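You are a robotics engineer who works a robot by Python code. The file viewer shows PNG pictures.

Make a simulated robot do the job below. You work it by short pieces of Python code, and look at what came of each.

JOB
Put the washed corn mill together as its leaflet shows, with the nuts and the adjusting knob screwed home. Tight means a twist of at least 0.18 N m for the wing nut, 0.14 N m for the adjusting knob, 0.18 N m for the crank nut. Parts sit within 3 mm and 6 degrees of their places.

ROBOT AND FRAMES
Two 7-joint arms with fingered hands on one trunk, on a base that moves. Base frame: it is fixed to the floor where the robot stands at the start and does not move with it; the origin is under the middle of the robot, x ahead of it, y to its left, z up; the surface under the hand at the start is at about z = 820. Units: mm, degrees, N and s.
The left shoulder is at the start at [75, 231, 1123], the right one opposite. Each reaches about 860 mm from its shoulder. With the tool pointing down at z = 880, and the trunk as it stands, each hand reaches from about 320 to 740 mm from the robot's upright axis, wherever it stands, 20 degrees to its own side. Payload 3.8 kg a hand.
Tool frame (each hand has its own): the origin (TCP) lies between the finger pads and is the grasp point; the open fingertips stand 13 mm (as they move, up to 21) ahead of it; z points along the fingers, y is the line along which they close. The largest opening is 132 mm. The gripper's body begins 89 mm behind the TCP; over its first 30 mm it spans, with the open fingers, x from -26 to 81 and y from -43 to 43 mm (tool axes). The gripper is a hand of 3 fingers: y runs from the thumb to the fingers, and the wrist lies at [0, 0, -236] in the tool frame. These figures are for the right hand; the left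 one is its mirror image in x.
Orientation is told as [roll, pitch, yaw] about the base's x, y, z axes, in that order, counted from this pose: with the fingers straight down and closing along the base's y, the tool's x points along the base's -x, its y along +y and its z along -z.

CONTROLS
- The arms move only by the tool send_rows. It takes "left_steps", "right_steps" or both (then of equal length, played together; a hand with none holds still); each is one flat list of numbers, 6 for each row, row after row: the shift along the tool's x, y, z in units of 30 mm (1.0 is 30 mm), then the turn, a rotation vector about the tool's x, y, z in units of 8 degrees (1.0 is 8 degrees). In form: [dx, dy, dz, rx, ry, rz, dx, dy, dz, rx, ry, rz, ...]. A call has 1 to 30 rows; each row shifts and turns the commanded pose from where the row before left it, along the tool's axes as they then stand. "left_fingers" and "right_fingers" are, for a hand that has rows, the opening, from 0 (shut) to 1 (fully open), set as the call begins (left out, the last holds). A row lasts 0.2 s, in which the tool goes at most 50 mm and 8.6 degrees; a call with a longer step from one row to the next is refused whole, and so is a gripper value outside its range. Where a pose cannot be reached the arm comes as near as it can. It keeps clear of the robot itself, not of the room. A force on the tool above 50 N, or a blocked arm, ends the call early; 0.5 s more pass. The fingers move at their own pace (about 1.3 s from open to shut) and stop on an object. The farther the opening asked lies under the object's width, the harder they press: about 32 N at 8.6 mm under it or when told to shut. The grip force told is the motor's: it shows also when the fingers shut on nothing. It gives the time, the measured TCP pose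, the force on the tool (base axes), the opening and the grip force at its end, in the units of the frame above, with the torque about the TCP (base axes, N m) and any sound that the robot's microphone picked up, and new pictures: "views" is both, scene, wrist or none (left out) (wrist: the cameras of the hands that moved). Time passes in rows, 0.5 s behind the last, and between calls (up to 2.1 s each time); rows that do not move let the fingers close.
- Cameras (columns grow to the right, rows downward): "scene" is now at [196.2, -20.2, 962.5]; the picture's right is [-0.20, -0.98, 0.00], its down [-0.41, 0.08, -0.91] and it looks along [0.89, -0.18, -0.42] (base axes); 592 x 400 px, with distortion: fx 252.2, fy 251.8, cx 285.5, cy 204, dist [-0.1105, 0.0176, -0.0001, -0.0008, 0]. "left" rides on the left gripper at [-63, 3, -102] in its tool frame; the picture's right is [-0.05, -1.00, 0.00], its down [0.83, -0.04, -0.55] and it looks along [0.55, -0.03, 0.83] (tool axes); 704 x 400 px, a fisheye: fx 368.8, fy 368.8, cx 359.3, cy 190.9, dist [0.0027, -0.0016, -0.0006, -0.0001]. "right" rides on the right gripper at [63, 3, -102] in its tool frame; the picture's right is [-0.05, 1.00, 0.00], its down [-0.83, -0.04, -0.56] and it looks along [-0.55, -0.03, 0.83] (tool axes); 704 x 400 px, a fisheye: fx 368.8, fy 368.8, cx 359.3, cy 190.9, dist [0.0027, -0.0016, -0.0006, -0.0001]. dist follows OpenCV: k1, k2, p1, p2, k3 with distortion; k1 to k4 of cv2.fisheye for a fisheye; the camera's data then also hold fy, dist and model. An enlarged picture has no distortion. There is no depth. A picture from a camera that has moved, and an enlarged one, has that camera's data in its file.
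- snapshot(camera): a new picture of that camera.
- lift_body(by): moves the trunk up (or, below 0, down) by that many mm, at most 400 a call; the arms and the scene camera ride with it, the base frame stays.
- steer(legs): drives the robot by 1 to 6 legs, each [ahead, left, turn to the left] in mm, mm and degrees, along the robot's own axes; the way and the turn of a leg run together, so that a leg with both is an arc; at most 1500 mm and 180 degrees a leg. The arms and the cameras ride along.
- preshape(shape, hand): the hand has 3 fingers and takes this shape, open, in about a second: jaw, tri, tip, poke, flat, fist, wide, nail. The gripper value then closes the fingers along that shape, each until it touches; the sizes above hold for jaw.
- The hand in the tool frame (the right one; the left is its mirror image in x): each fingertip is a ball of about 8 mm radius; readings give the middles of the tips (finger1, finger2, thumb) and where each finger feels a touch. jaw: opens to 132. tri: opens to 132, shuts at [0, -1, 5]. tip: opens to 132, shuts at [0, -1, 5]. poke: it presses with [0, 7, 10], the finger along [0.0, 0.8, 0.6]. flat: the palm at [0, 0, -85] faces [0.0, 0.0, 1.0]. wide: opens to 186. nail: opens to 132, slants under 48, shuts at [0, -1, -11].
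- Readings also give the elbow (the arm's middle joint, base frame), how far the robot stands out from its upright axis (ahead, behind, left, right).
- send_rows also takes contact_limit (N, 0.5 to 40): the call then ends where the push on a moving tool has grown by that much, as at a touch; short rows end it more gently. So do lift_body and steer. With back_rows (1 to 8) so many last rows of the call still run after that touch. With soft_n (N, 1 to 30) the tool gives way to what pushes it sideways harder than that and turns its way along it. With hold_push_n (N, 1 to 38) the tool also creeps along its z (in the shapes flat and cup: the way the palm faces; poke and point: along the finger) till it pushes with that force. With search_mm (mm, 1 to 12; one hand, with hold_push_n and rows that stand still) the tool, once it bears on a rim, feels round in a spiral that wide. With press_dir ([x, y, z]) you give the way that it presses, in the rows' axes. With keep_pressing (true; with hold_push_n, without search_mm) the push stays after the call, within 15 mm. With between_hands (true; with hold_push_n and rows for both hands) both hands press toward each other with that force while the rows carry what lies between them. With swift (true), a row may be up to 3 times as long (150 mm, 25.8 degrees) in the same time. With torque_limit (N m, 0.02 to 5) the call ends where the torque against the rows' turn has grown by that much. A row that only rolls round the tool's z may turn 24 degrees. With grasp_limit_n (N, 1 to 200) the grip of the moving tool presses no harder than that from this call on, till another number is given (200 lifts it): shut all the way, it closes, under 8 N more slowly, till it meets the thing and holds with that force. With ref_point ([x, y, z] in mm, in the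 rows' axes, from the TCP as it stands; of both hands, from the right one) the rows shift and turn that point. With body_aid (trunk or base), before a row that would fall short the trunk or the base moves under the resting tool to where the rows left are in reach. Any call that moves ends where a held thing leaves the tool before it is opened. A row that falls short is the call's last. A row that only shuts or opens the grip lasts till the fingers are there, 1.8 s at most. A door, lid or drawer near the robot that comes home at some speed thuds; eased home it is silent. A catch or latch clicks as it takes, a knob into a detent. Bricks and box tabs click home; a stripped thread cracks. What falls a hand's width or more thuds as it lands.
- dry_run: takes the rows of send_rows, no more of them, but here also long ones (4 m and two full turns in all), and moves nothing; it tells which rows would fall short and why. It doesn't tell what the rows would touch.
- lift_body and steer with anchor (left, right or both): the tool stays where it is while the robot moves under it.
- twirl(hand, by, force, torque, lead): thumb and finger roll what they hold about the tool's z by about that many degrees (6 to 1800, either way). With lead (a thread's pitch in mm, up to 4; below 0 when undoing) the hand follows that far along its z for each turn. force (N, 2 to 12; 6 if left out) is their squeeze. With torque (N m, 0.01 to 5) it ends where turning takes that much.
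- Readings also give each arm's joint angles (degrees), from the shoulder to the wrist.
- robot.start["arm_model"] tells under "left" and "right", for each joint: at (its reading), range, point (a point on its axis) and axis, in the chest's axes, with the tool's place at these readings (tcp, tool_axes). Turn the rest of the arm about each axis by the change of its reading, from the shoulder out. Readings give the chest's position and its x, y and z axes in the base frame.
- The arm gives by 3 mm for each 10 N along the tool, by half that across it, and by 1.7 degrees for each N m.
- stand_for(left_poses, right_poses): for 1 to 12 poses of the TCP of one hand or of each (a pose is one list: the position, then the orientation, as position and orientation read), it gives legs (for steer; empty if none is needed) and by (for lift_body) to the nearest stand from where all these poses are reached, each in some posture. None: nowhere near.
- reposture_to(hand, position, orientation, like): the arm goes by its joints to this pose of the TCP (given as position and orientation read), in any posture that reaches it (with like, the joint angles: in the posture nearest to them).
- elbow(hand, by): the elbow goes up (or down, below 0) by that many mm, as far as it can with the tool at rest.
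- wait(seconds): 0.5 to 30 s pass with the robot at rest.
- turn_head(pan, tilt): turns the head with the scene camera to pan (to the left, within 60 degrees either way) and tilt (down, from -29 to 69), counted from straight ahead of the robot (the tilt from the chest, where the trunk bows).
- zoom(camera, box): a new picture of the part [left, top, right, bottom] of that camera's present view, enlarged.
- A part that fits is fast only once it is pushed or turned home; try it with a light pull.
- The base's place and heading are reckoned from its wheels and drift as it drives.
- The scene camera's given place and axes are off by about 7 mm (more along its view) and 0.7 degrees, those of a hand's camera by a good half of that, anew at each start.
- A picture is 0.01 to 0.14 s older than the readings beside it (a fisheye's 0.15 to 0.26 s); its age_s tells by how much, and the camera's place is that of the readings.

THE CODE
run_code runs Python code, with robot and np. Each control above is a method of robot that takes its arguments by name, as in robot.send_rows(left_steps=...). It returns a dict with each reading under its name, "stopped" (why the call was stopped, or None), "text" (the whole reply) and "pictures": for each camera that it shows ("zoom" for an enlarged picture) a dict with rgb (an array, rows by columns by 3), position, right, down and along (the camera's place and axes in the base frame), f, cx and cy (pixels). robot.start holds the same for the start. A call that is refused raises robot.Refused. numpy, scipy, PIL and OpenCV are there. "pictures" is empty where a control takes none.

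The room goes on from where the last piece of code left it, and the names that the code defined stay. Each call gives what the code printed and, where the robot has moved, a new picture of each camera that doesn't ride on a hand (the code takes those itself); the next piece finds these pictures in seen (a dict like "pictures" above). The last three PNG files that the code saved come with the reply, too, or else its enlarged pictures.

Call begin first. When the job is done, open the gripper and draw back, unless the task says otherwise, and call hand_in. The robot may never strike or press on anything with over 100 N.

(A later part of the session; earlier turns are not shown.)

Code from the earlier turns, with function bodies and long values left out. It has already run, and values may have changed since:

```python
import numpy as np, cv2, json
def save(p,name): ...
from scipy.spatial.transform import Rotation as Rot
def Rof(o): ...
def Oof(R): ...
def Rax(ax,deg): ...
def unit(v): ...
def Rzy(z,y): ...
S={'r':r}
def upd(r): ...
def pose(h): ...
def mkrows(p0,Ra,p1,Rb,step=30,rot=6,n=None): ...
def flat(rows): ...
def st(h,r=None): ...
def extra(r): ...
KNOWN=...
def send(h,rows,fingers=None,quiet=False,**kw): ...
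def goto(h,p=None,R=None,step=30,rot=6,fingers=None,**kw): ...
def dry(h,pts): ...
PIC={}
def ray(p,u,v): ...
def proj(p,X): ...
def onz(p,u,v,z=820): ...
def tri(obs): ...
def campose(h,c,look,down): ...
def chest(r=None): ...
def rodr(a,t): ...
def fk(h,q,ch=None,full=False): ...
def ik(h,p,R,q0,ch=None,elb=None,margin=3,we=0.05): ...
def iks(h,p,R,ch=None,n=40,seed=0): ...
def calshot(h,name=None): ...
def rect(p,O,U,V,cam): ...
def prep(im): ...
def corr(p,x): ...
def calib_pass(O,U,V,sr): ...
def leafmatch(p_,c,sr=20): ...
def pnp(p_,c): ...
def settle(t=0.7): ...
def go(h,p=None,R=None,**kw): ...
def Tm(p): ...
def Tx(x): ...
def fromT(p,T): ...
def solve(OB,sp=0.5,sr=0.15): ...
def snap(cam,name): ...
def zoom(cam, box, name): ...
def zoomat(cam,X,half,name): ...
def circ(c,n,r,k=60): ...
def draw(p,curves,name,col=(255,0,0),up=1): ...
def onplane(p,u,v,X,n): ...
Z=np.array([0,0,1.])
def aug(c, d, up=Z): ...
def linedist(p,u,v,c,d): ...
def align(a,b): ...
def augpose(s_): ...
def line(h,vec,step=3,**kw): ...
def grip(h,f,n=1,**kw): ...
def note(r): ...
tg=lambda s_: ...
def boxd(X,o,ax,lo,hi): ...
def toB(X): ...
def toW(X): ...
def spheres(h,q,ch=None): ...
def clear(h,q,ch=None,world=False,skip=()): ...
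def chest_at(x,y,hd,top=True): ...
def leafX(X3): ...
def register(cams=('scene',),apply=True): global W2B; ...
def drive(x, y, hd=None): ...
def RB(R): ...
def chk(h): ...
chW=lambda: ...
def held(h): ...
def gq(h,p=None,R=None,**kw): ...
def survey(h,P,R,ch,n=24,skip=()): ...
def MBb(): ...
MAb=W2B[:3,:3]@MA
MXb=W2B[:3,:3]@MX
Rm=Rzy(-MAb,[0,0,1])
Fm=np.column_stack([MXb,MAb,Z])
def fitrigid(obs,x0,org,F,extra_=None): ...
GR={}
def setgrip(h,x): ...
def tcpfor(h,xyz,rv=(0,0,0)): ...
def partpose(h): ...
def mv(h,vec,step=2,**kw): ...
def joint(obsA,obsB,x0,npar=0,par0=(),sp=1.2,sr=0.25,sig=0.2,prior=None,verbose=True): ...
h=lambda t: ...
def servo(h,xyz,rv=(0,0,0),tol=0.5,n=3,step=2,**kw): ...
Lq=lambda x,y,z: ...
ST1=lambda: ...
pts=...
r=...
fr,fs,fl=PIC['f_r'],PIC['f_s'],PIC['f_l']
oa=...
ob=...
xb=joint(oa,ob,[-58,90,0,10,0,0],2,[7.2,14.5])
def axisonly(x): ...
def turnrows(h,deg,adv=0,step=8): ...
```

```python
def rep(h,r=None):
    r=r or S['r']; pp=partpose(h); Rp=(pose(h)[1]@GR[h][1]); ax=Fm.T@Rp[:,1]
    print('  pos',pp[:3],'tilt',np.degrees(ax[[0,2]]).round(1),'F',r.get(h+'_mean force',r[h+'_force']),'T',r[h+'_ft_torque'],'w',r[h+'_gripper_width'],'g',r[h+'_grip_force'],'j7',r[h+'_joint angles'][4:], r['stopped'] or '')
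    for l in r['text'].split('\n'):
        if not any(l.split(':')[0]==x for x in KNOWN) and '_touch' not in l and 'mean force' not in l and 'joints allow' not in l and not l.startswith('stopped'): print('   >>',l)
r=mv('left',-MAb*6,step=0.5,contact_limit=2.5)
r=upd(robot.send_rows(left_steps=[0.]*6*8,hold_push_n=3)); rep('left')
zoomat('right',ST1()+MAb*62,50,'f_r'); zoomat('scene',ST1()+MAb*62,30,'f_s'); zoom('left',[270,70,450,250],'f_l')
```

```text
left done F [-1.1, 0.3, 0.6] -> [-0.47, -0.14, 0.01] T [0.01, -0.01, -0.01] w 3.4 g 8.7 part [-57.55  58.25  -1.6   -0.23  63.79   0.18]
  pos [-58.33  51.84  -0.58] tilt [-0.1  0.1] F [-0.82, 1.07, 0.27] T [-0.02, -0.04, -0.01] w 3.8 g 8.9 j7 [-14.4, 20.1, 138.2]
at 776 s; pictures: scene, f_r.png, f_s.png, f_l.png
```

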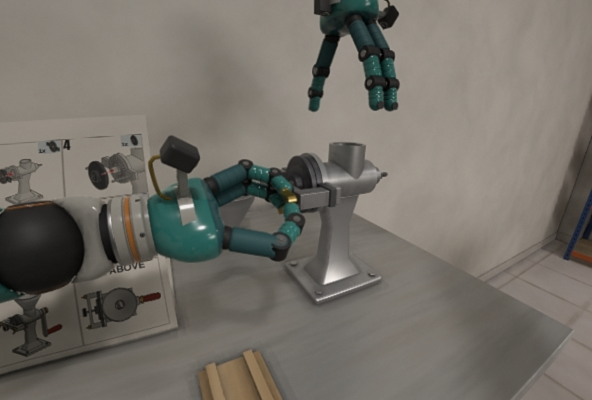

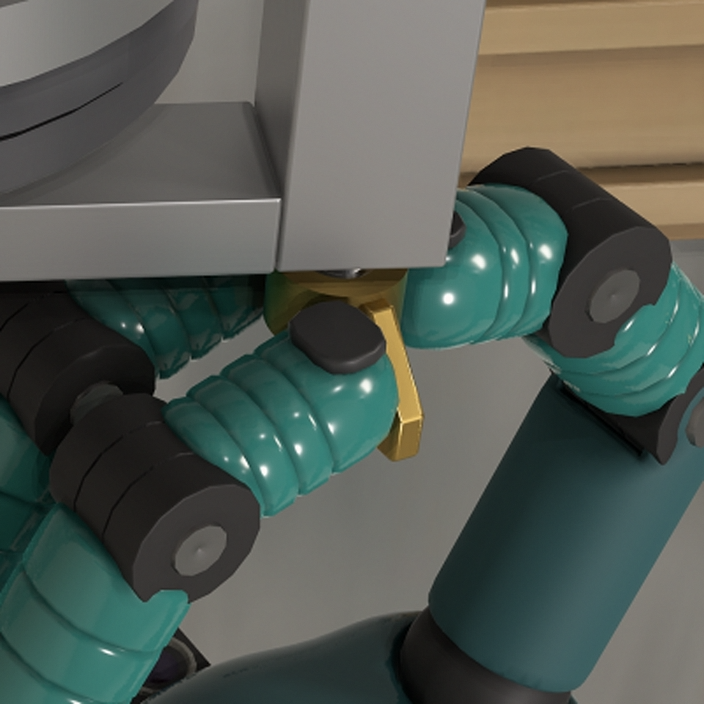

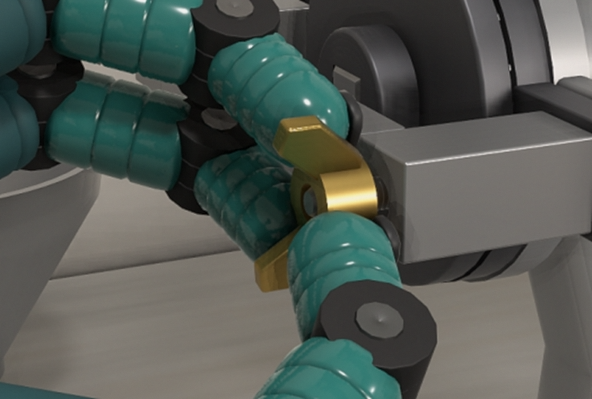

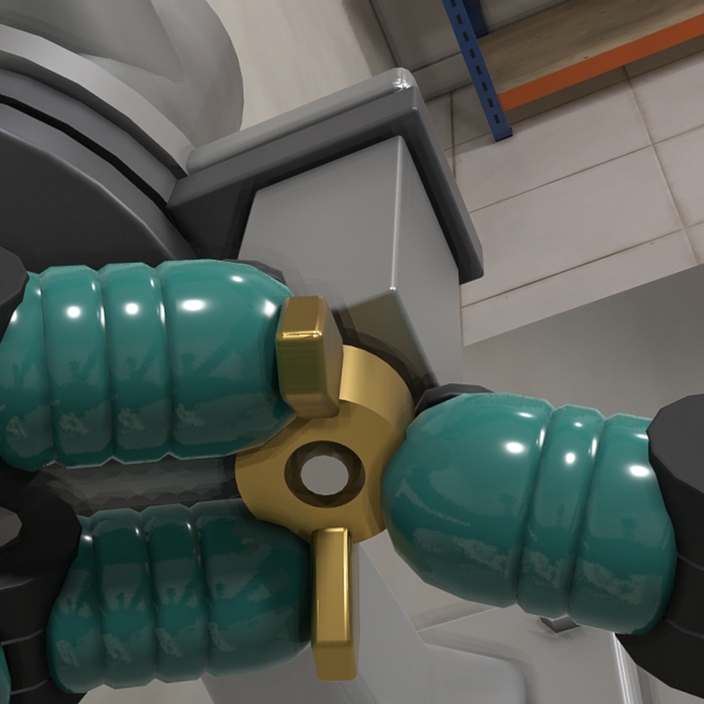

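```python
r=upd(robot.send_rows(left_steps=[0.]*6*6,hold_push_n=3)); rep('left')
for i in range(4):
    r=upd(robot.send_rows(left_steps=flat(turnrows('left',64,step=8)+[[0]*6]*2),hold_push_n=3,torque_limit=0.12)); rep('left')
    if r['stopped']: break
zoomat('right',ST1()+MAb*55,50,'f_r'); zoomat('scene',ST1()+MAb*55,30,'f_s'); zoom('left',[270,70,450,250],'f_l')
```

```text
pos [-58.33  51.84  -0.58] tilt [-0.1  0.1] F [-1.86, 2.85, 0.2] T [-0.02, -0.05, 0.0] w 3.8 g 8.7 j7 [-14.4, 20.1, 138.2] 
  pos [-58.44  52.76  -0.25] tilt [0.2 0.1] F [-1.71, 3.24, 1.58] T [0.0, 0.04, 0.02] w 4.3 g 8.8 j7 [-37.2, 30.2, 89.5] 
  pos [-58.36  50.36  -0.61] tilt [0.3 0.2] F [-2.17, 3.04, 1.43] T [0.02, 0.08, 0.0] w 4.4 g 9.1 j7 [-54.1, 40.6, 36.9] 
  pos [-60.55  50.8   -1.15] tilt [-0.   0.1] F [-3.23, 2.09, -0.06] T [0.03, 0.03, 0.06] w 4.2 g 9.6 j7 [-67.7, 45.8, -17.7] 
  pos [-57.76  50.43  -1.28] tilt [-0.3 -0.2] F [-3.22, 2.57, -0.92] T [0.0, 0.04, 0.03] w 4.3 g 8.8 j7 [-78.2, 46.6, -74.6]
at 786 s; pictures: scene, f_r.png, f_s.png, f_l.png
```

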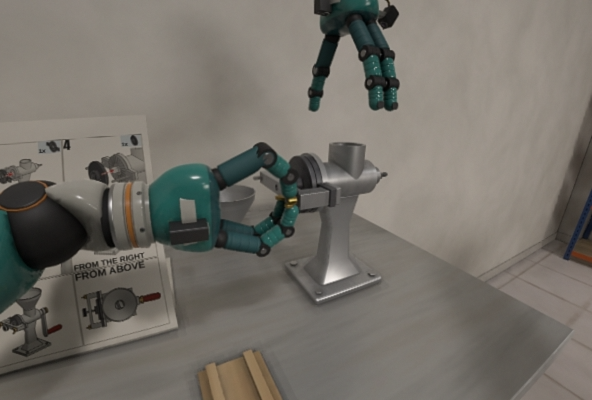

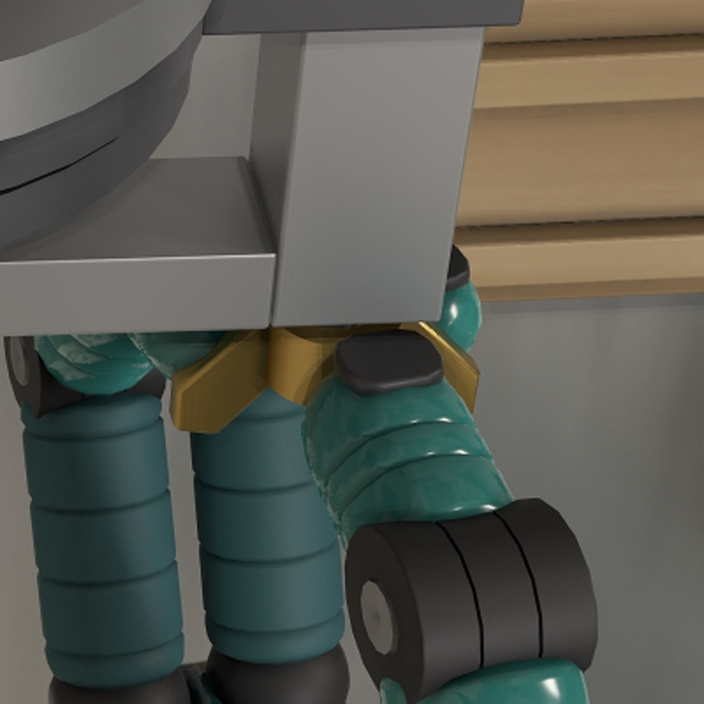

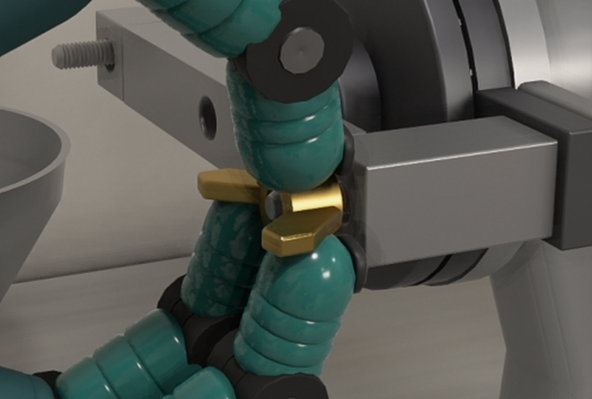

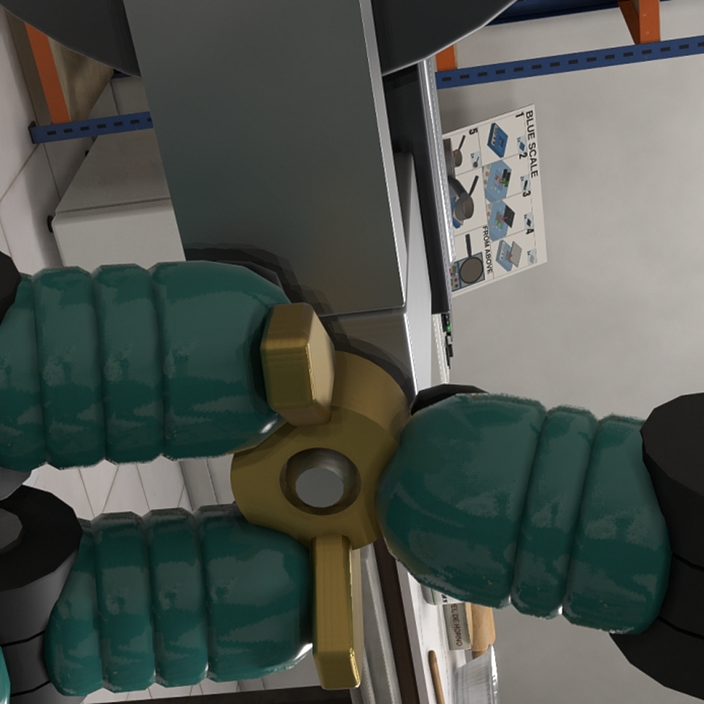

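```python
chk('left')
mv('left',MAb*1.5,step=0.5); rep('left')
grip('left',0.3); settle()
mv('left',MAb*30,step=5)
send('left',turnrows('left',-192),quiet=True); settle(); chk('left'); rep('left')
zoomat('right',ST1()+MAb*55,50,'f_r'); zoomat('scene',ST1()+MAb*55,30,'f_s')
```

```text
q [42.6, 15.0, -34.3, 89.6, -78.2, 46.6, -74.6] elbow [221.4, 192.8, 938.0] clear (56.5, 'leaf', 'cam')
   left done F [-3.1, 0.0, -1.7] -> [-3.5, 0.6, -2.08] T [-0.01, -0.02, 0.09] w 4.3 g 8.4 part [-57.64  50.73  -1.08  -0.08 168.09  -0.33]
  pos [-57.64  50.73  -1.08] tilt [-0.  -0.2] F [-3.5, 0.6, -2.08] T [-0.01, -0.02, 0.09] w 4.3 g 8.4 j7 [-78.1, 46.7, -74.6] 
   left done F [0.1, 0.3, 0.3] -> [0.08, -0.04, -0.24] T [0.0, 0.04, 0.0] w 39.7 g 0.2 part [-57.41  82.44  -0.67  -0.24 168.18  -0.16]
  q [52.1, 31.6, -56.4, 89.9, -28.7, 30.2, 83.4] elbow [259.2, 257.1, 995.6] clear (65.9, 'leaf', 'fore')
  pos [-57.69  81.87   0.11] tilt [-0.1 -0.3] F [-0.22, 0.19, 0.01] T [-0.01, -0.02, 0.0] w 39.7 g 0.1 j7 [-28.7, 30.2, 83.4]
at 798 s; pictures: scene, f_r.png, f_s.png
```

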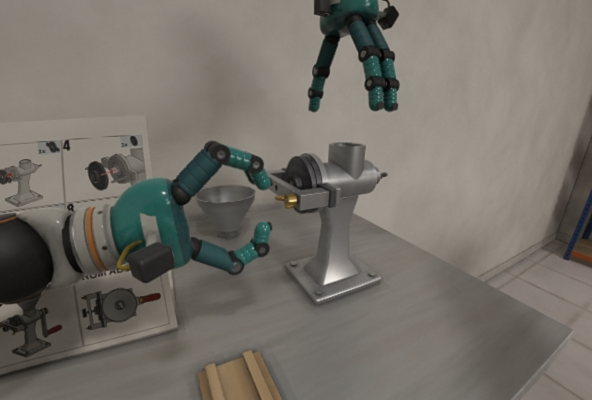

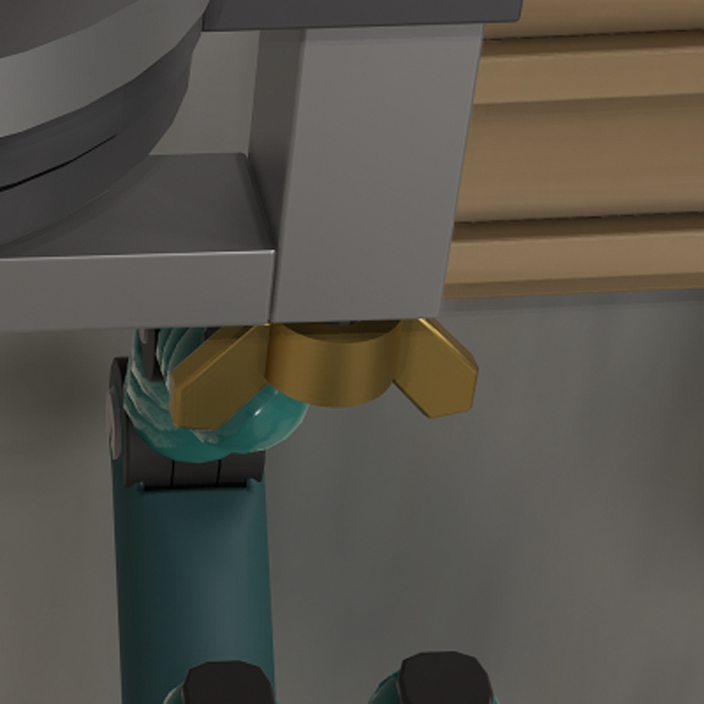

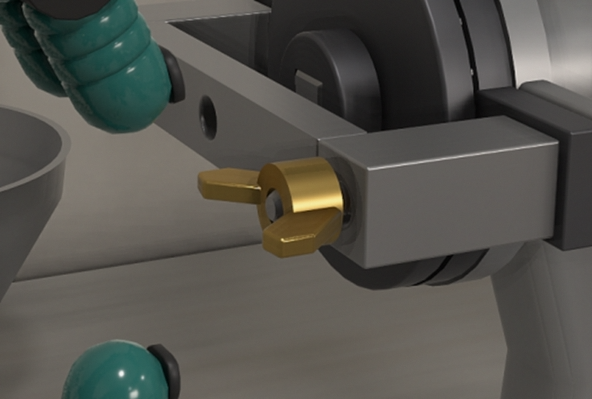

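```python
upd(robot.preshape(shape='tip',hand='left')); grip('left',0.2); settle(); print(S['r']['left_fingertips'])
def handR(roll): return Rax(MAb,roll)@Rm
GR['left']=(np.array([0,0,4.7]),Rm.T@Fm)   # 'part' = point between the tip centres
servo('left',[-58,75,0],(0,-4,0),n=1,contact_limit=4)
servo('left',[-58,61,0],(0,-4,0),n=1,step=1.5,contact_limit=4)
zoom('left',[270,70,450,250],'f_l0')
r=upd(robot.twirl(hand='left',by=180,force=6,torque=0.15,lead=1.0)); print(r['text'])
settle(); rep('left')
zoomat('scene',ST1()+MAb*55,30,'f_s'); zoom('left',[270,70,450,250],'f_l')
```

```text
[[-12.4, 20.8, 5.3], [11.7, 21.4, 5.4], [0.3, -21.9, 4.1]]
part [-59.51  74.25  -1.42   0.3   -3.9   -0.06] F [-0.09, -0.39, 0.22]
part [-56.5   60.19   1.08   0.3   -3.9   -0.06] F [0.08, 0.05, 0.05]
clock: 817.4
left_position: [424.6, -232.3, 990.3]
left_orientation: [-90.1, -3.9, -0.8]
left_force: [0.0, 0.7, 0.3]
left_mean force: [-0.13, 0.31, -0.51]
left_ft_torque: [-0.01, -0.01, -0.02]
left_gripper_width: 12.2
left_grip_force: 0.1
left_shape: tip
left_fingertips: [[-12.2, 14.4, 5.2], [11.4, 14.2, 6.2], [0.4, -15.1, 4.9]]
left_joint angles: [41.8, 18.9, -36.3, 90.3, -68.9, 44.3, -73.2]
left_elbow: [220.0, 212.7, 937.7]
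right_position: [483.4, -350.2, 1099.8]
right_orientation: [0.3, 0.0, 90.0]
right_force: [0.5, 0.1, -0.4]
right_mean force: [-0.05, 0.08, -0.04]
right_ft_torque: [-0.02, -0.05, 0.01]
right_gripper_width: 132.0
right_grip_force: 0.1
right_shape: jaw
right_fingertips: [[11.4, 73.7, 4.6], [-11.4, 73.9, 4.0], [0.2, -75.5, 4.3]]
right_joint angles: [91.5, 65.5, -58.7, 88.8, 98.7, -105.5, -135.1]
right_elbow: [260.2, -531.8, 1252.2]
trunk travel left (down, up): [-480.0, 1.0]
robot x, y, heading: [-0.4, -84.2, -0.6]
stands out: [574.0, 280.0, 375.0, 515.0]
chest position: [-19.1, -85.8, 1181.9]
chest axes: [[0.9918, -0.008, -0.1272], [0.0081, 1.0, 0.0], [0.1272, -0.001, 0.9919]]
head pan, tilt: [-25.1, 20.1]
fingers rolled: 180.0
strokes: 2
  pos [-61.7   60.31  -0.39] tilt [-0.  -0.1] F [0.06, 0.15, -0.03] T [0.03, 0.0, 0.01] w 12.2 g 0.1 j7 [-68.9, 44.3, -73.2]
at 818 s; pictures: scene, f_l0.png, f_s.png, f_l.png
```

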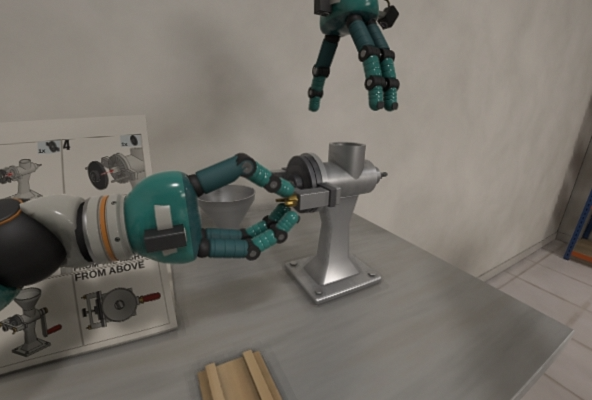

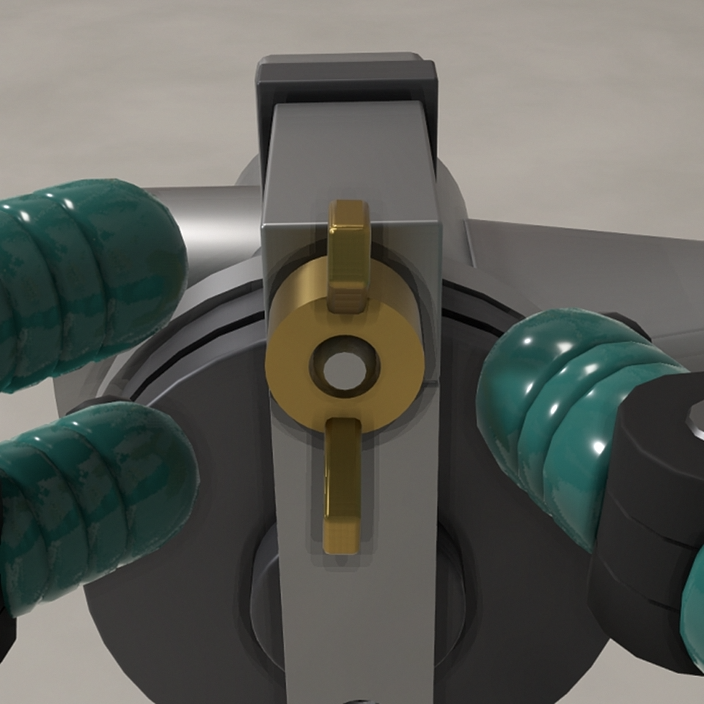

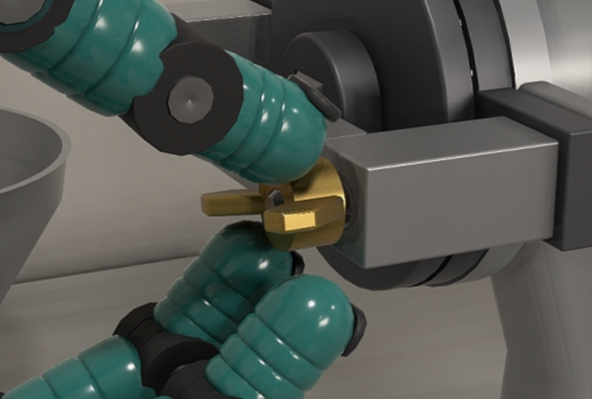

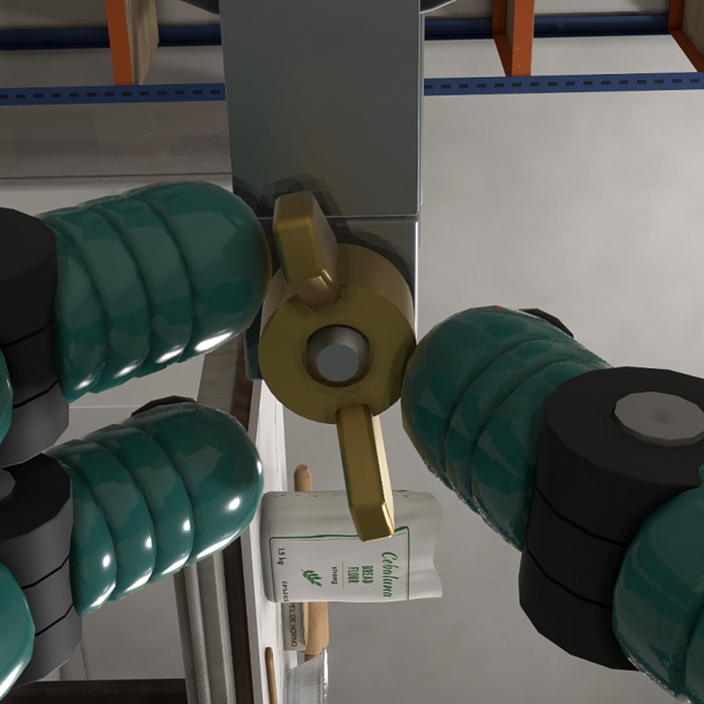

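```python
def gold(p):
    a=np.asarray(p['rgb']).astype(np.float32); return np.clip((a[...,0]+a[...,1])/2-a[...,2]*1.35,0,None)/(a.sum(2)/3+20)
def wingangle(p,sx,sb):
    # angle (about +y of the mill) of the wings from the mill's x axis, mod 180
    g=cv2.GaussianBlur(gold(p),(0,0),2); best=[]
    prof=[(r_,h_) for r_,h_ in[(10,12),(11.5,14),(13,15.8),(14.5,15.8),(16,15.5)]]
    for dx in(-1.5,0,1.5):
      for dz in(-1.5,0,1.5):
        for a in np.arange(0,180,2.):
            e=Rax([0,1,0],a)@[1,0,0]; n=np.cross(e,[0,1,0])
            sc_=0
            for off,w in((0,1),(1,0.5),(-1,0.5),(3.5,-0.4),(-3.5,-0.4)):
                X=np.array([MBb()+Fm@(np.array([sx+dx,sb+h_,dz])+sg*r_*e+off*n) for r_,h_ in prof for sg in(1,-1)])
                uv=np.clip(proj(p,X).round().astype(int),0,np.array(g.shape[::-1])-1); sc_+=w*np.minimum(g[uv[:,1],uv[:,0]],0.35).mean()
            best.append((sc_,a,dx,dz))
    best.sort(reverse=True); return best[0]
def rollto(h,xyz,roll,Rbase,step=8,**kw):
    # move so that the tool's roll about the mill axis goes the long way if need be (tracked in ROLL)
    n=max(1,int(np.ceil(abs(roll-ROLL[h])/step))); P,R=pose(h); rows=[]; c0=P+R@GR[h][0]; c1=MBb()+Fm@np.array(xyz,float); n=max(n,int(np.ceil(np.linalg.norm(c1-c0)/4)))
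    for i in range(1,n+1):
        Rn=Rbase(ROLL[h]+(roll-ROLL[h])*i/n); Pn=c0+(c1-c0)*i/n-Rn@GR[h][0]; rows+=mkrows(P,R,Pn,Rn,n=1); P,R=Pn,Rn
    r=send(h,rows,quiet=True,**kw)
    Ra=pose(h)[1]; cand=np.arange(min(roll,ROLL[h])-10,max(roll,ROLL[h])+10,0.5); ROLL[h]=float(cand[np.argmin([np.linalg.norm(Rbase(a)-Ra) for a in cand])]); return r
ROLL={'left':-184.}
def tq(h,n=4):
    T_=[];F_=[]
    for i in range(n): r=settle(0.5); T_.append(r[h+'_ft_torque']); F_.append(r[h+'_mean force'])
    P,R=pose(h); return np.mean(F_,0),np.mean(T_,0),P
def axtq(h,sx,n=4):
    F_,T_,P=tq(h,n); c=MBb()+Fm@[sx,55,0]; return float((T_+np.cross((P-c)/1000,F_))@MAb),F_
grip('left',0.33); settle()
rollto('left',[-58,66,0],-184,handR)
rollto('left',[-58,66,0],10,handR); settle(); rep('left')
p_=zoomat('left',ST1()+MAb*60,80,'f_l'); print(wingangle(p_,-58,50.5))
```

```text
pos [-57.9   66.07  -0.12] tilt [0.2 0.3] F [0.0, -0.31, -0.08] T [-0.02, -0.04, -0.03] w 42.2 g 0.0 j7 [-10.9, 26.1, 83.0] 
(np.float32(0.6333965), np.float64(12.0), -1.5, 0)
at 826 s; pictures: scene, f_l.png
```

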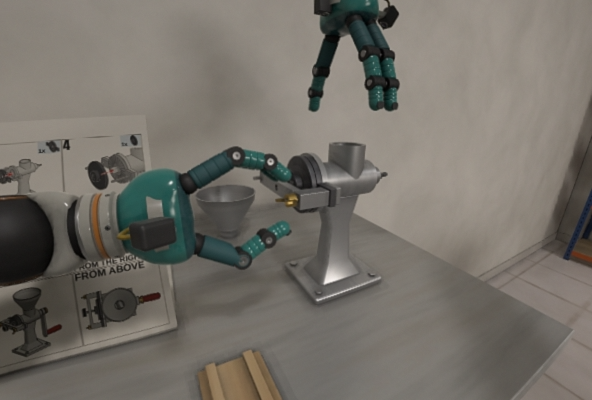

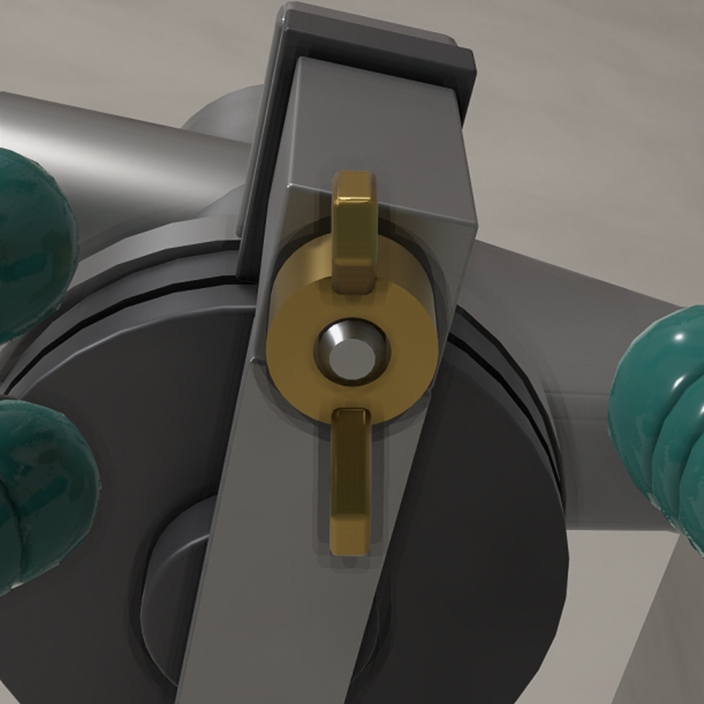

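```python
def stroke(h,sx,s_tip,a0,turn,Rbase,force=14,tl=0.09,openf=0.33,back=6,adv=0.5):
    rollto(h,[sx,s_tip+back,0],a0,Rbase); settle(0.5)
    rollto(h,[sx,s_tip,0],a0,Rbase,contact_limit=6); settle(0.5)
    grip(h,0.0,grasp_limit_n=force); settle(0.5); rep(h)
    r=rollto(h,[sx,s_tip-adv,0],a0-turn,Rbase,step=6,torque_limit=tl); t,F_=axtq(h,sx,2); rep(h); print('   roll',a0,'->',ROLL[h],'torque',round(t,3),'stopped',bool(r['stopped']))
    return r
def release(h,sx,s_tip,Rbase,openf=0.33,back=6):
    grip(h,openf); settle(0.5); rollto(h,[sx,s_tip+back,0],ROLL[h],Rbase); settle(0.5)
def nutlook(h,sx,sb,name='f_l'):
    p_=zoomat(h,MBb()+Fm@[sx,60,0],80,name); w=wingangle(p_,sx,sb); a=w[1] if w[1]<=100 else w[1]-180; print('   wings',w,a); return float(a)
a=12;s_tip=60
for k in range(3):
    r=stroke('left',-58,s_tip,a,180,handR)
    if r['stopped']: break
    release('left',-58,s_tip,handR); s_tip-=0.5; a=nutlook('left',-58,s_tip-10)
zoomat('scene',ST1()+MAb*55,30,'f_s'); zoomat('right',ST1()+MAb*55,50,'f_r')
```

```text
>> left_touch: [[-9.9, 1.9, 5.9], -, [0.3, -8.3, 7.1]]
  pos [-57.4   60.17  -0.82] tilt [0.  0.2] F [0.18, -0.02, -0.2] T [0.05, 0.06, -0.01] w 7.5 g 9.6 j7 [-10.0, 24.9, 84.4] 
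  pos [-58.19  60.66  -1.17] tilt [-0.1 -0.4] F [0.44, 1.04, -0.1] T [-0.02, 0.02, -0.04] w 5.6 g 9.6 j7 [-65.7, 42.5, -58.8] 
   roll 12 -> -168.0 torque 0.029 stopped False
   wings (np.float32(0.613039), np.float64(16.0), 0, 0) 16.0
   >> left_touch: [[-7.7, 4.8, 6.0], [10.4, 1.4, 5.9], [-1.1, -6.7, 6.1]]
  pos [-56.99  58.58  -1.1 ] tilt [0.2 0. ] F [-1.2, 0.12, -0.06] T [0.03, -0.02, -0.02] w 6.9 g 11.5 j7 [-10.4, 25.8, 88.5] 
  pos [-61.32  61.82  -0.06] tilt [ 0.  -0.5] F [-7.89, 6.6, -0.27] T [-0.11, 0.04, -0.02] w 4.2 g 13.6 j7 [-65.9, 42.8, -54.9] 
   roll 16.0 -> -164.0 torque 0.004 stopped False
   wings (np.float32(0.60600245), np.float64(32.0), 1.5, 1.5) 32.0
   >> left_touch: [[-9.9, 1.8, 4.9], [9.2, 2.7, 5.1], [-0.5, -8.0, 6.1]]
  pos [-59.15  58.25  -0.17] tilt [-0.2 -0.3] F [0.54, 0.24, 0.12] T [-0.01, 0.03, -0.03] w 4.8 g 11.5 j7 [-5.6, 24.7, 100.2] 
  pos [-60.19  58.33  -0.73] tilt [0.2 0.3] F [-0.67, -0.08, 0.12] T [-0.01, 0.02, 0.03] w 5.1 g 9.5 j7 [-63.2, 40.1, -39.0] 
   roll 32.0 -> -147.5 torque 0.01 stopped False
   wings (np.float32(0.63075393), np.float64(42.0), 1.5, -1.5) 42.0
at 884 s; pictures: scene, f_l.png, f_s.png, f_r.png
```

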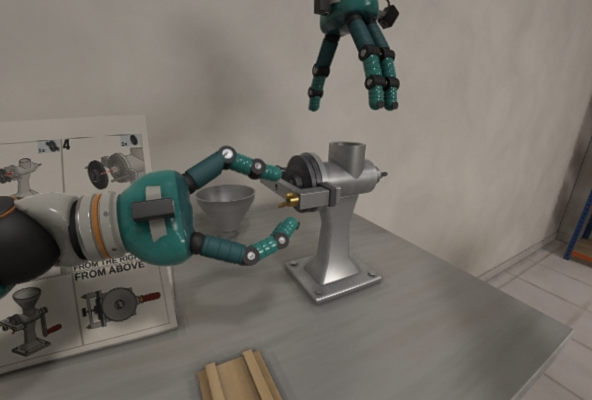

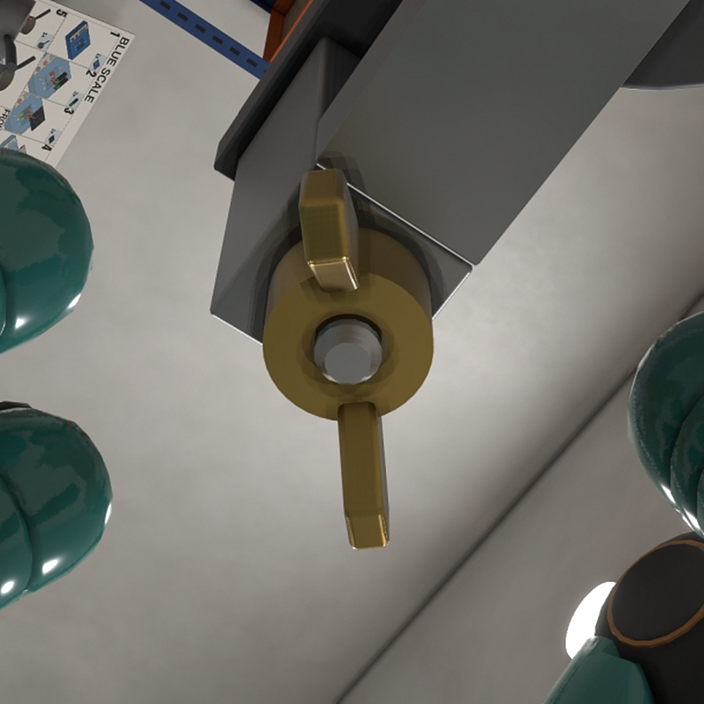

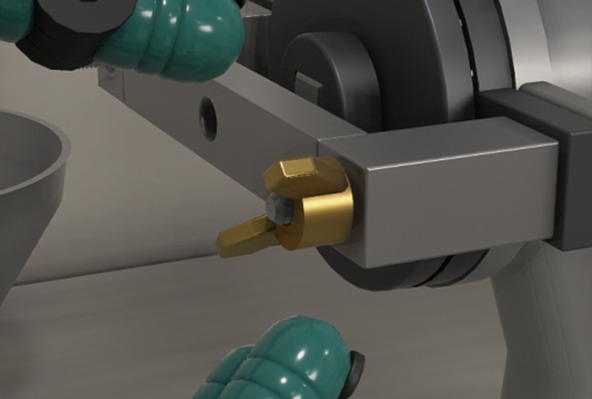

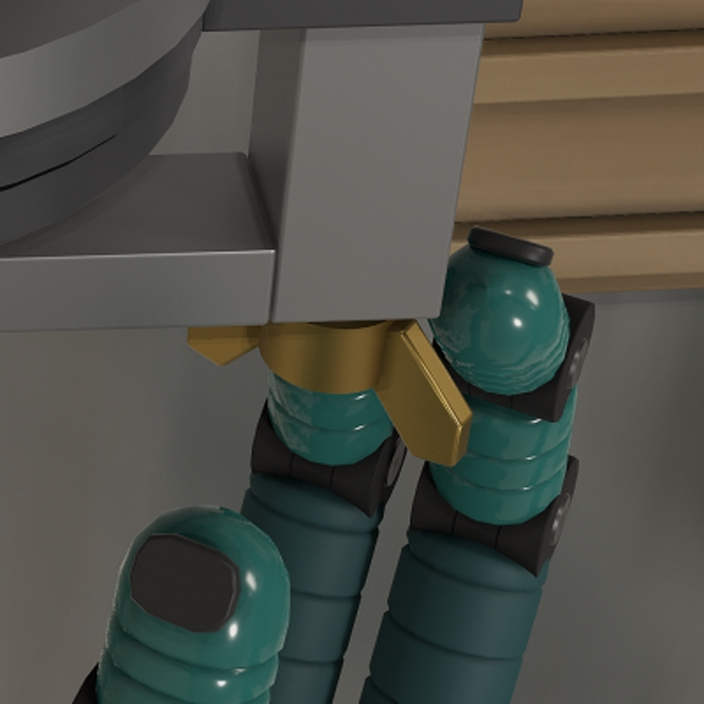

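```python
s_tip=58.5
for k in range(6):
    a0=a
    r=stroke('left',-58,s_tip,a,180,handR,adv=0.3)
    if r['stopped']: break
    release('left',-58,s_tip,handR); a=nutlook('left',-58,48)
    if ((a-a0+90)%180-90)>25 or ((a-a0+90)%180-90)<-25: break
zoomat('scene',ST1()+MAb*55,30,'f_s'); zoom('left',[270,70,450,250],'f_l')
```

```text
>> left_touch: [[-9.2, 0.8, 5.6], [7.3, 2.9, 6.0], [1.3, -9.0, 4.7]]
  pos [-57.78  57.37   1.31] tilt [ 0.3 -0.1] F [0.92, -0.47, 1.28] T [0.01, 0.02, 0.02] w 7.5 g 10.2 j7 [-0.4, 25.0, 107.0] 
  pos [-59.12  57.65  -0.42] tilt [-0.4  0.2] F [-2.53, 1.07, 0.06] T [0.02, 0.02, 0.03] w 5.1 g 14.0 j7 [-62.1, 38.5, -30.3] 
   roll 42.0 -> -138.5 torque 0.026 stopped False
   wings (np.float32(0.6446095), np.float64(40.0), 1.5, -1.5) 40.0
   >> left_touch: [[-10.9, 1.9, 6.3], [12.7, 2.2, 5.0], [0.2, -8.2, 7.5]]
  pos [-57.22  61.28   0.22] tilt [ 0.1 -0.2] F [1.18, 3.12, 2.05] T [0.06, 0.01, -0.06] w 4.1 g 12.9 j7 [-4.3, 25.5, 107.4] 
  pos [-59.27  61.15  -0.49] tilt [-0.5 -0.1] F [-2.33, 7.01, -0.27] T [-0.13, 0.01, 0.08] w 3.8 g 13.7 j7 [-62.7, 39.5, -31.7] 
   roll 40.0 -> -140.0 torque 0.01 stopped False
   wings (np.float32(0.636616), np.float64(42.0), 1.5, -1.5) 42.0
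   >> left_touch: [[-11.0, 2.1, 4.7], [11.4, 2.7, 5.1], [0.1, -7.1, 7.4]]
  pos [-57.6   60.17  -0.81] tilt [0.1 0.1] F [0.88, 2.12, 0.51] T [0.07, 0.04, -0.07] w 4.6 g 13.8 j7 [-1.5, 25.1, 107.7] 
  pos [-57.79  59.67  -1.2 ] tilt [-0.  0.] F [0.38, 7.66, -0.09] T [-0.06, 0.05, 0.08] w 4.6 g 14.8 j7 [-62.7, 40.1, -30.2] 
   roll 42.0 -> -138.0 torque 0.034 stopped False
   wings (np.float32(0.5722523), np.float64(44.0), 1.5, 0) 44.0
   >> left_touch: [[-12.5, -0.6, 4.7], [11.5, -1.6, 5.3], [-1.1, -9.6, 10.1]]
  pos [-57.49  59.87   2.09] tilt [-0.1  0.1] F [1.22, 5.15, -0.37] T [0.1, -0.01, -0.1] w 3.9 g 13.3 j7 [-2.9, 24.8, 110.5] 
  pos [-60.82  59.73   2.16] tilt [0.3 0.5] F [-0.87, 3.48, 1.01] T [0.08, 0.06, 0.03] w 4.2 g 13.4 j7 [-32.7, 28.2, 55.9] 
   roll 44.0 -> -33.5 torque 0.032 stopped True
at 962 s; pictures: scene, f_s.png, f_l.png
```

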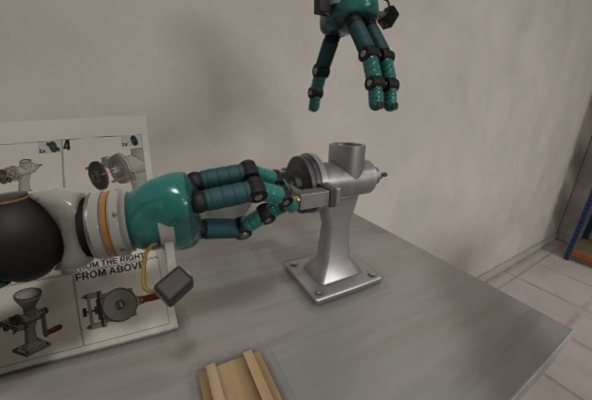

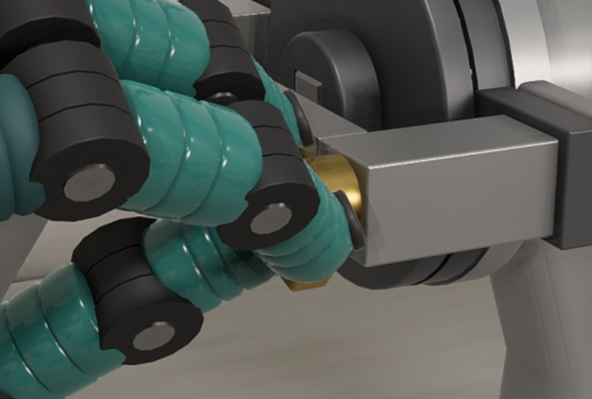

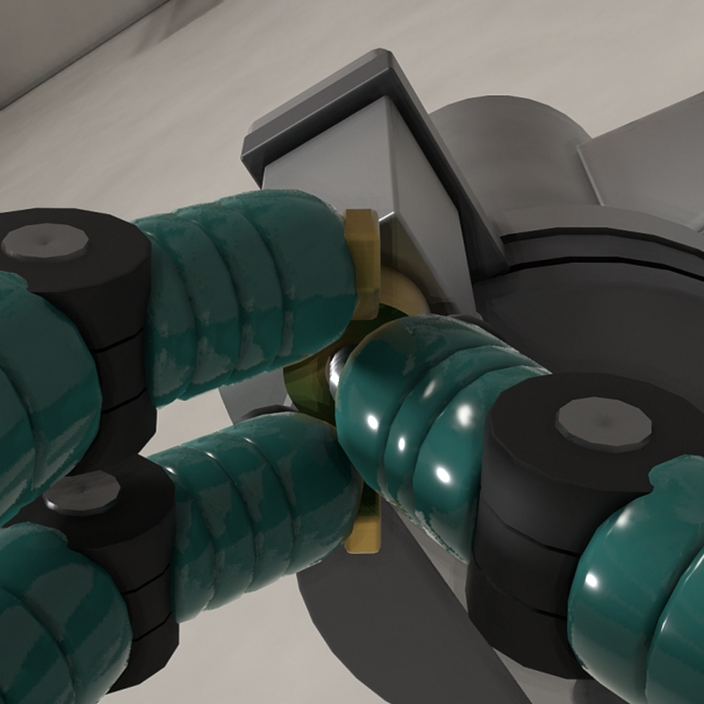

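```python
grip('left',0.0,grasp_limit_n=25); settle(1); rep('left')
def rollrel(h,deg,step=2,**kw):
    n=max(1,int(np.ceil(abs(deg)/step))); r=send(h,[[0,0,0,0,0,deg/n/8]]*n,quiet=True,**kw); ROLL[h]-=deg; return r
for i in range(8):
    r=rollrel('left',6); t,F_=axtq('left',-58,3); print(ROLL['left'],round(t,3),F_,S['r']['left_grip_force'],S['r']['left_fingertips'])
    if t>0.2: break
zoomat('scene',ST1()+MAb*55,30,'f_s'); zoom('left',[270,70,450,250],'f_l')
```

```text
>> left_touch: [[-12.3, -0.6, 3.8], [10.7, -1.1, 5.0], [0.4, -10.0, 11.5]]
  pos [-60.71  59.73   1.97] tilt [0.3 0.4] F [-0.93, 3.28, 1.27] T [0.12, 0.04, 0.08] w 3.8 g 25.2 j7 [-32.8, 28.0, 56.0] 
-39.5 0.087 [-2.13  2.21  0.65] 25.4 [[-12.3, 5.9, 4.4], [11.4, 4.1, 4.0], [0.2, -8.6, 1.4]]
-45.5 0.093 [-1.96  3.44 -0.1 ] 25.2 [[-12.3, 5.9, 4.4], [11.4, 4.1, 4.0], [0.2, -8.6, 1.4]]
-51.5 0.127 [-1.9   3.11 -0.14] 24.9 [[-12.3, 5.9, 4.4], [12.3, 4.0, 4.6], [0.2, -8.6, 1.4]]
-57.5 0.129 [-2.46  3.5  -0.21] 25.0 [[-12.4, 6.3, 5.6], [11.9, 3.7, 4.9], [0.2, -8.6, 1.4]]
-63.5 0.171 [-4.26  2.84 -0.23] 25.1 [[-12.4, 6.3, 5.6], [11.9, 3.7, 4.9], [0.2, -8.6, 1.4]]
-69.5 0.195 [-4.18  2.42 -0.12] 24.8 [[-12.4, 6.3, 5.6], [11.9, 3.7, 4.9], [0.2, -8.6, 1.4]]
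-75.5 0.182 [-4.25  2.83 -0.16] 25.1 [[-12.4, 6.3, 5.6], [11.9, 3.7, 4.9], [0.2, -8.6, 1.4]]
-81.5 0.172 [-3.97  2.62 -0.14] 24.8 [[-12.4, 6.3, 5.6], [11.9, 3.7, 4.9], [0.2, -8.6, 1.4]]
at 983 s; pictures: scene, f_s.png, f_l.png
```

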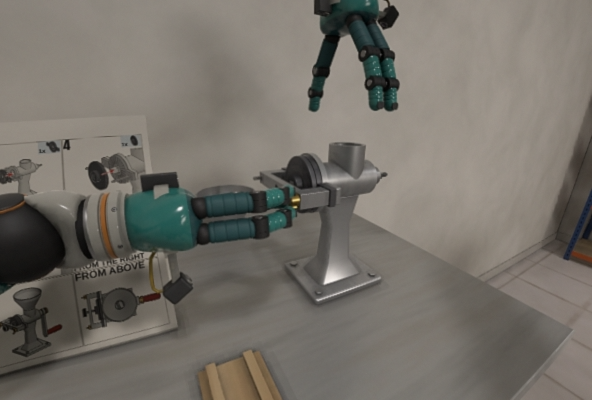

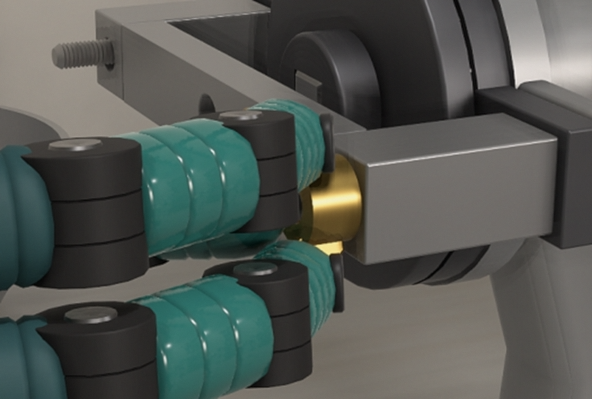

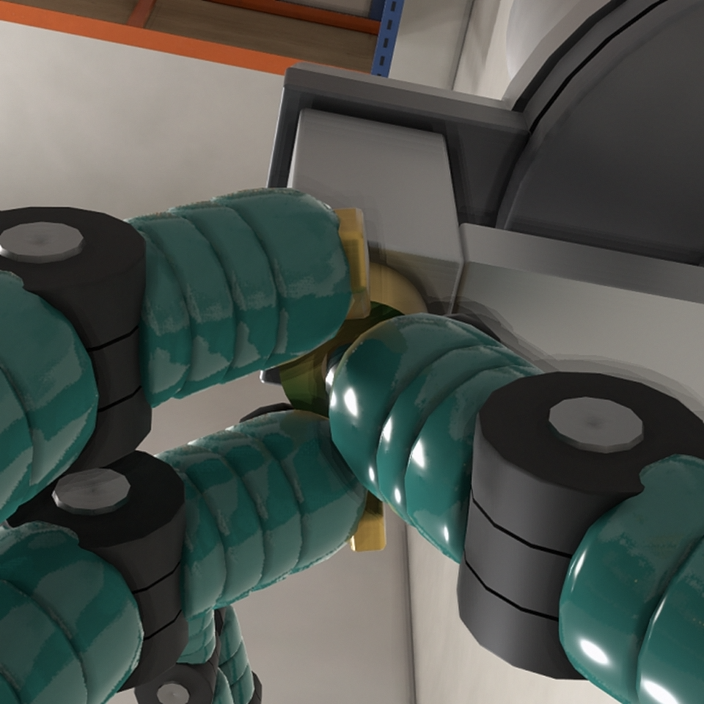

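```python
for i in range(14):
    r=rollrel('left',6); t,F_=axtq('left',-58,3); print(ROLL['left'],round(t,3),F_,S['r']['left_grip_force'],S['r']['left_fingertips']); 
    if any('sound' in l or 'crack' in l for l in r['text'].split('\n')): print(r['text']); break
    if t>0.28: break
chk('left'); zoomat('scene',ST1()+MAb*55,30,'f_s'); zoom('left',[270,70,450,250],'f_l')
```

```text
-87.5 0.204 [-3.81  4.16  0.2 ] 25.1 [[-12.4, 6.3, 5.6], [12.0, 4.1, 4.5], [0.2, -8.6, 1.4]]
-93.5 0.181 [-2.58  2.76 -0.04] 25.2 [[-12.4, 6.3, 5.6], [12.2, 2.9, 5.2], [0.2, -8.6, 1.4]]
-99.5 0.218 [-3.76  4.47 -0.01] 25.3 [[-12.4, 6.3, 5.6], [12.2, 2.9, 5.2], [0.2, -8.6, 1.4]]
-105.5 0.248 [-2.53  2.82 -0.2 ] 25.0 [[-11.6, 7.6, 4.8], [12.2, 2.9, 5.2], [0.2, -8.6, 1.4]]
-111.5 0.275 [-1.82  2.82  0.  ] 25.0 [[-11.6, 7.6, 4.8], [12.2, 2.9, 5.2], [0.2, -8.6, 1.4]]
-117.5 0.301 [-2.43  3.26 -0.15] 24.8 [[-12.2, 7.7, 5.3], [11.8, 2.0, 4.5], [0.2, -8.6, 1.4]]
  q [46.6, 24.6, -44.7, 90.2, -57.6, 37.4, -11.8] elbow [242.0, 234.9, 964.2] clear (42.3, 'leaf', 'cam')
at 997 s; pictures: scene, f_s.png, f_l.png
```

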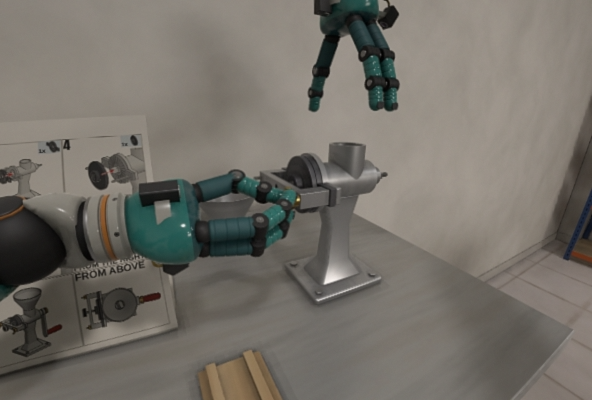

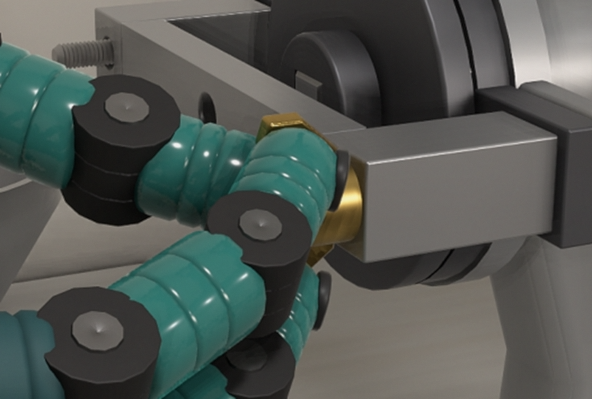

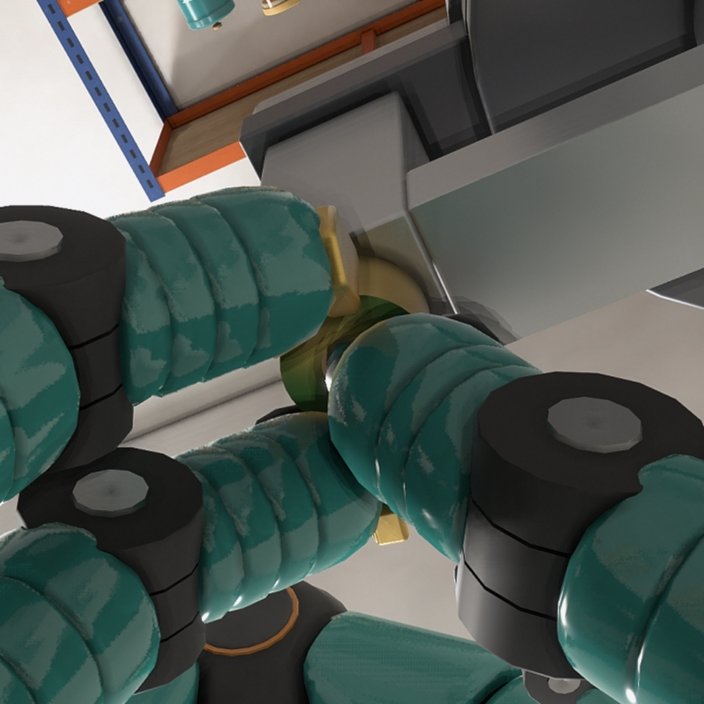

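```python
rollrel('left',-5); release('left',-58,58.5,handR,back=25)
a=nutlook('left',-58,47); NUT1=a
rollto('left',[-58,100,0],90,handR); settle(); rep('left'); chk('left')
P,R=pose('left')
p1=zoomat('scene',P-R[:,2]*140,130,'h1')
rollto('left',[-58,100,0],0,handR); settle()
P,R=pose('left'); p2=zoomat('scene',P-R[:,2]*140,130,'h2')
def grid(p,P,R,name):
    cs=[np.array([P-R[:,2]*z_+Z*r_ for z_ in(80,260)]) for r_ in(-40,-30,30,40)]+[np.array([P-R[:,2]*z_+Z*r_ for r_ in(-50,50)]) for z_ in(100,125,150,200,236)]
    draw(p,cs,name,up=2)
grid(p1,*p1['tcp'] if p1['tcp'] else (P,R),'h1'); grid(p2,P,R,'h2')
```

```text
wings (np.float32(0.65596676), np.float64(78.0), 0, -1.5) 78.0
  pos [-58.36  98.57  -0.32] tilt [0.1 0.3] F [-0.14, 0.02, -0.05] T [0.03, 0.0, 0.03] w 44.6 g 0.0 j7 [16.1, 28.9, 142.1] 
  q [69.4, 43.3, -80.7, 93.6, 16.1, 28.9, 142.1] elbow [297.9, 289.9, 1089.5] clear (69.8, 'leaf', 'fore')
at 1013 s; pictures: scene, f_l.png, h1.png, h2.png
```

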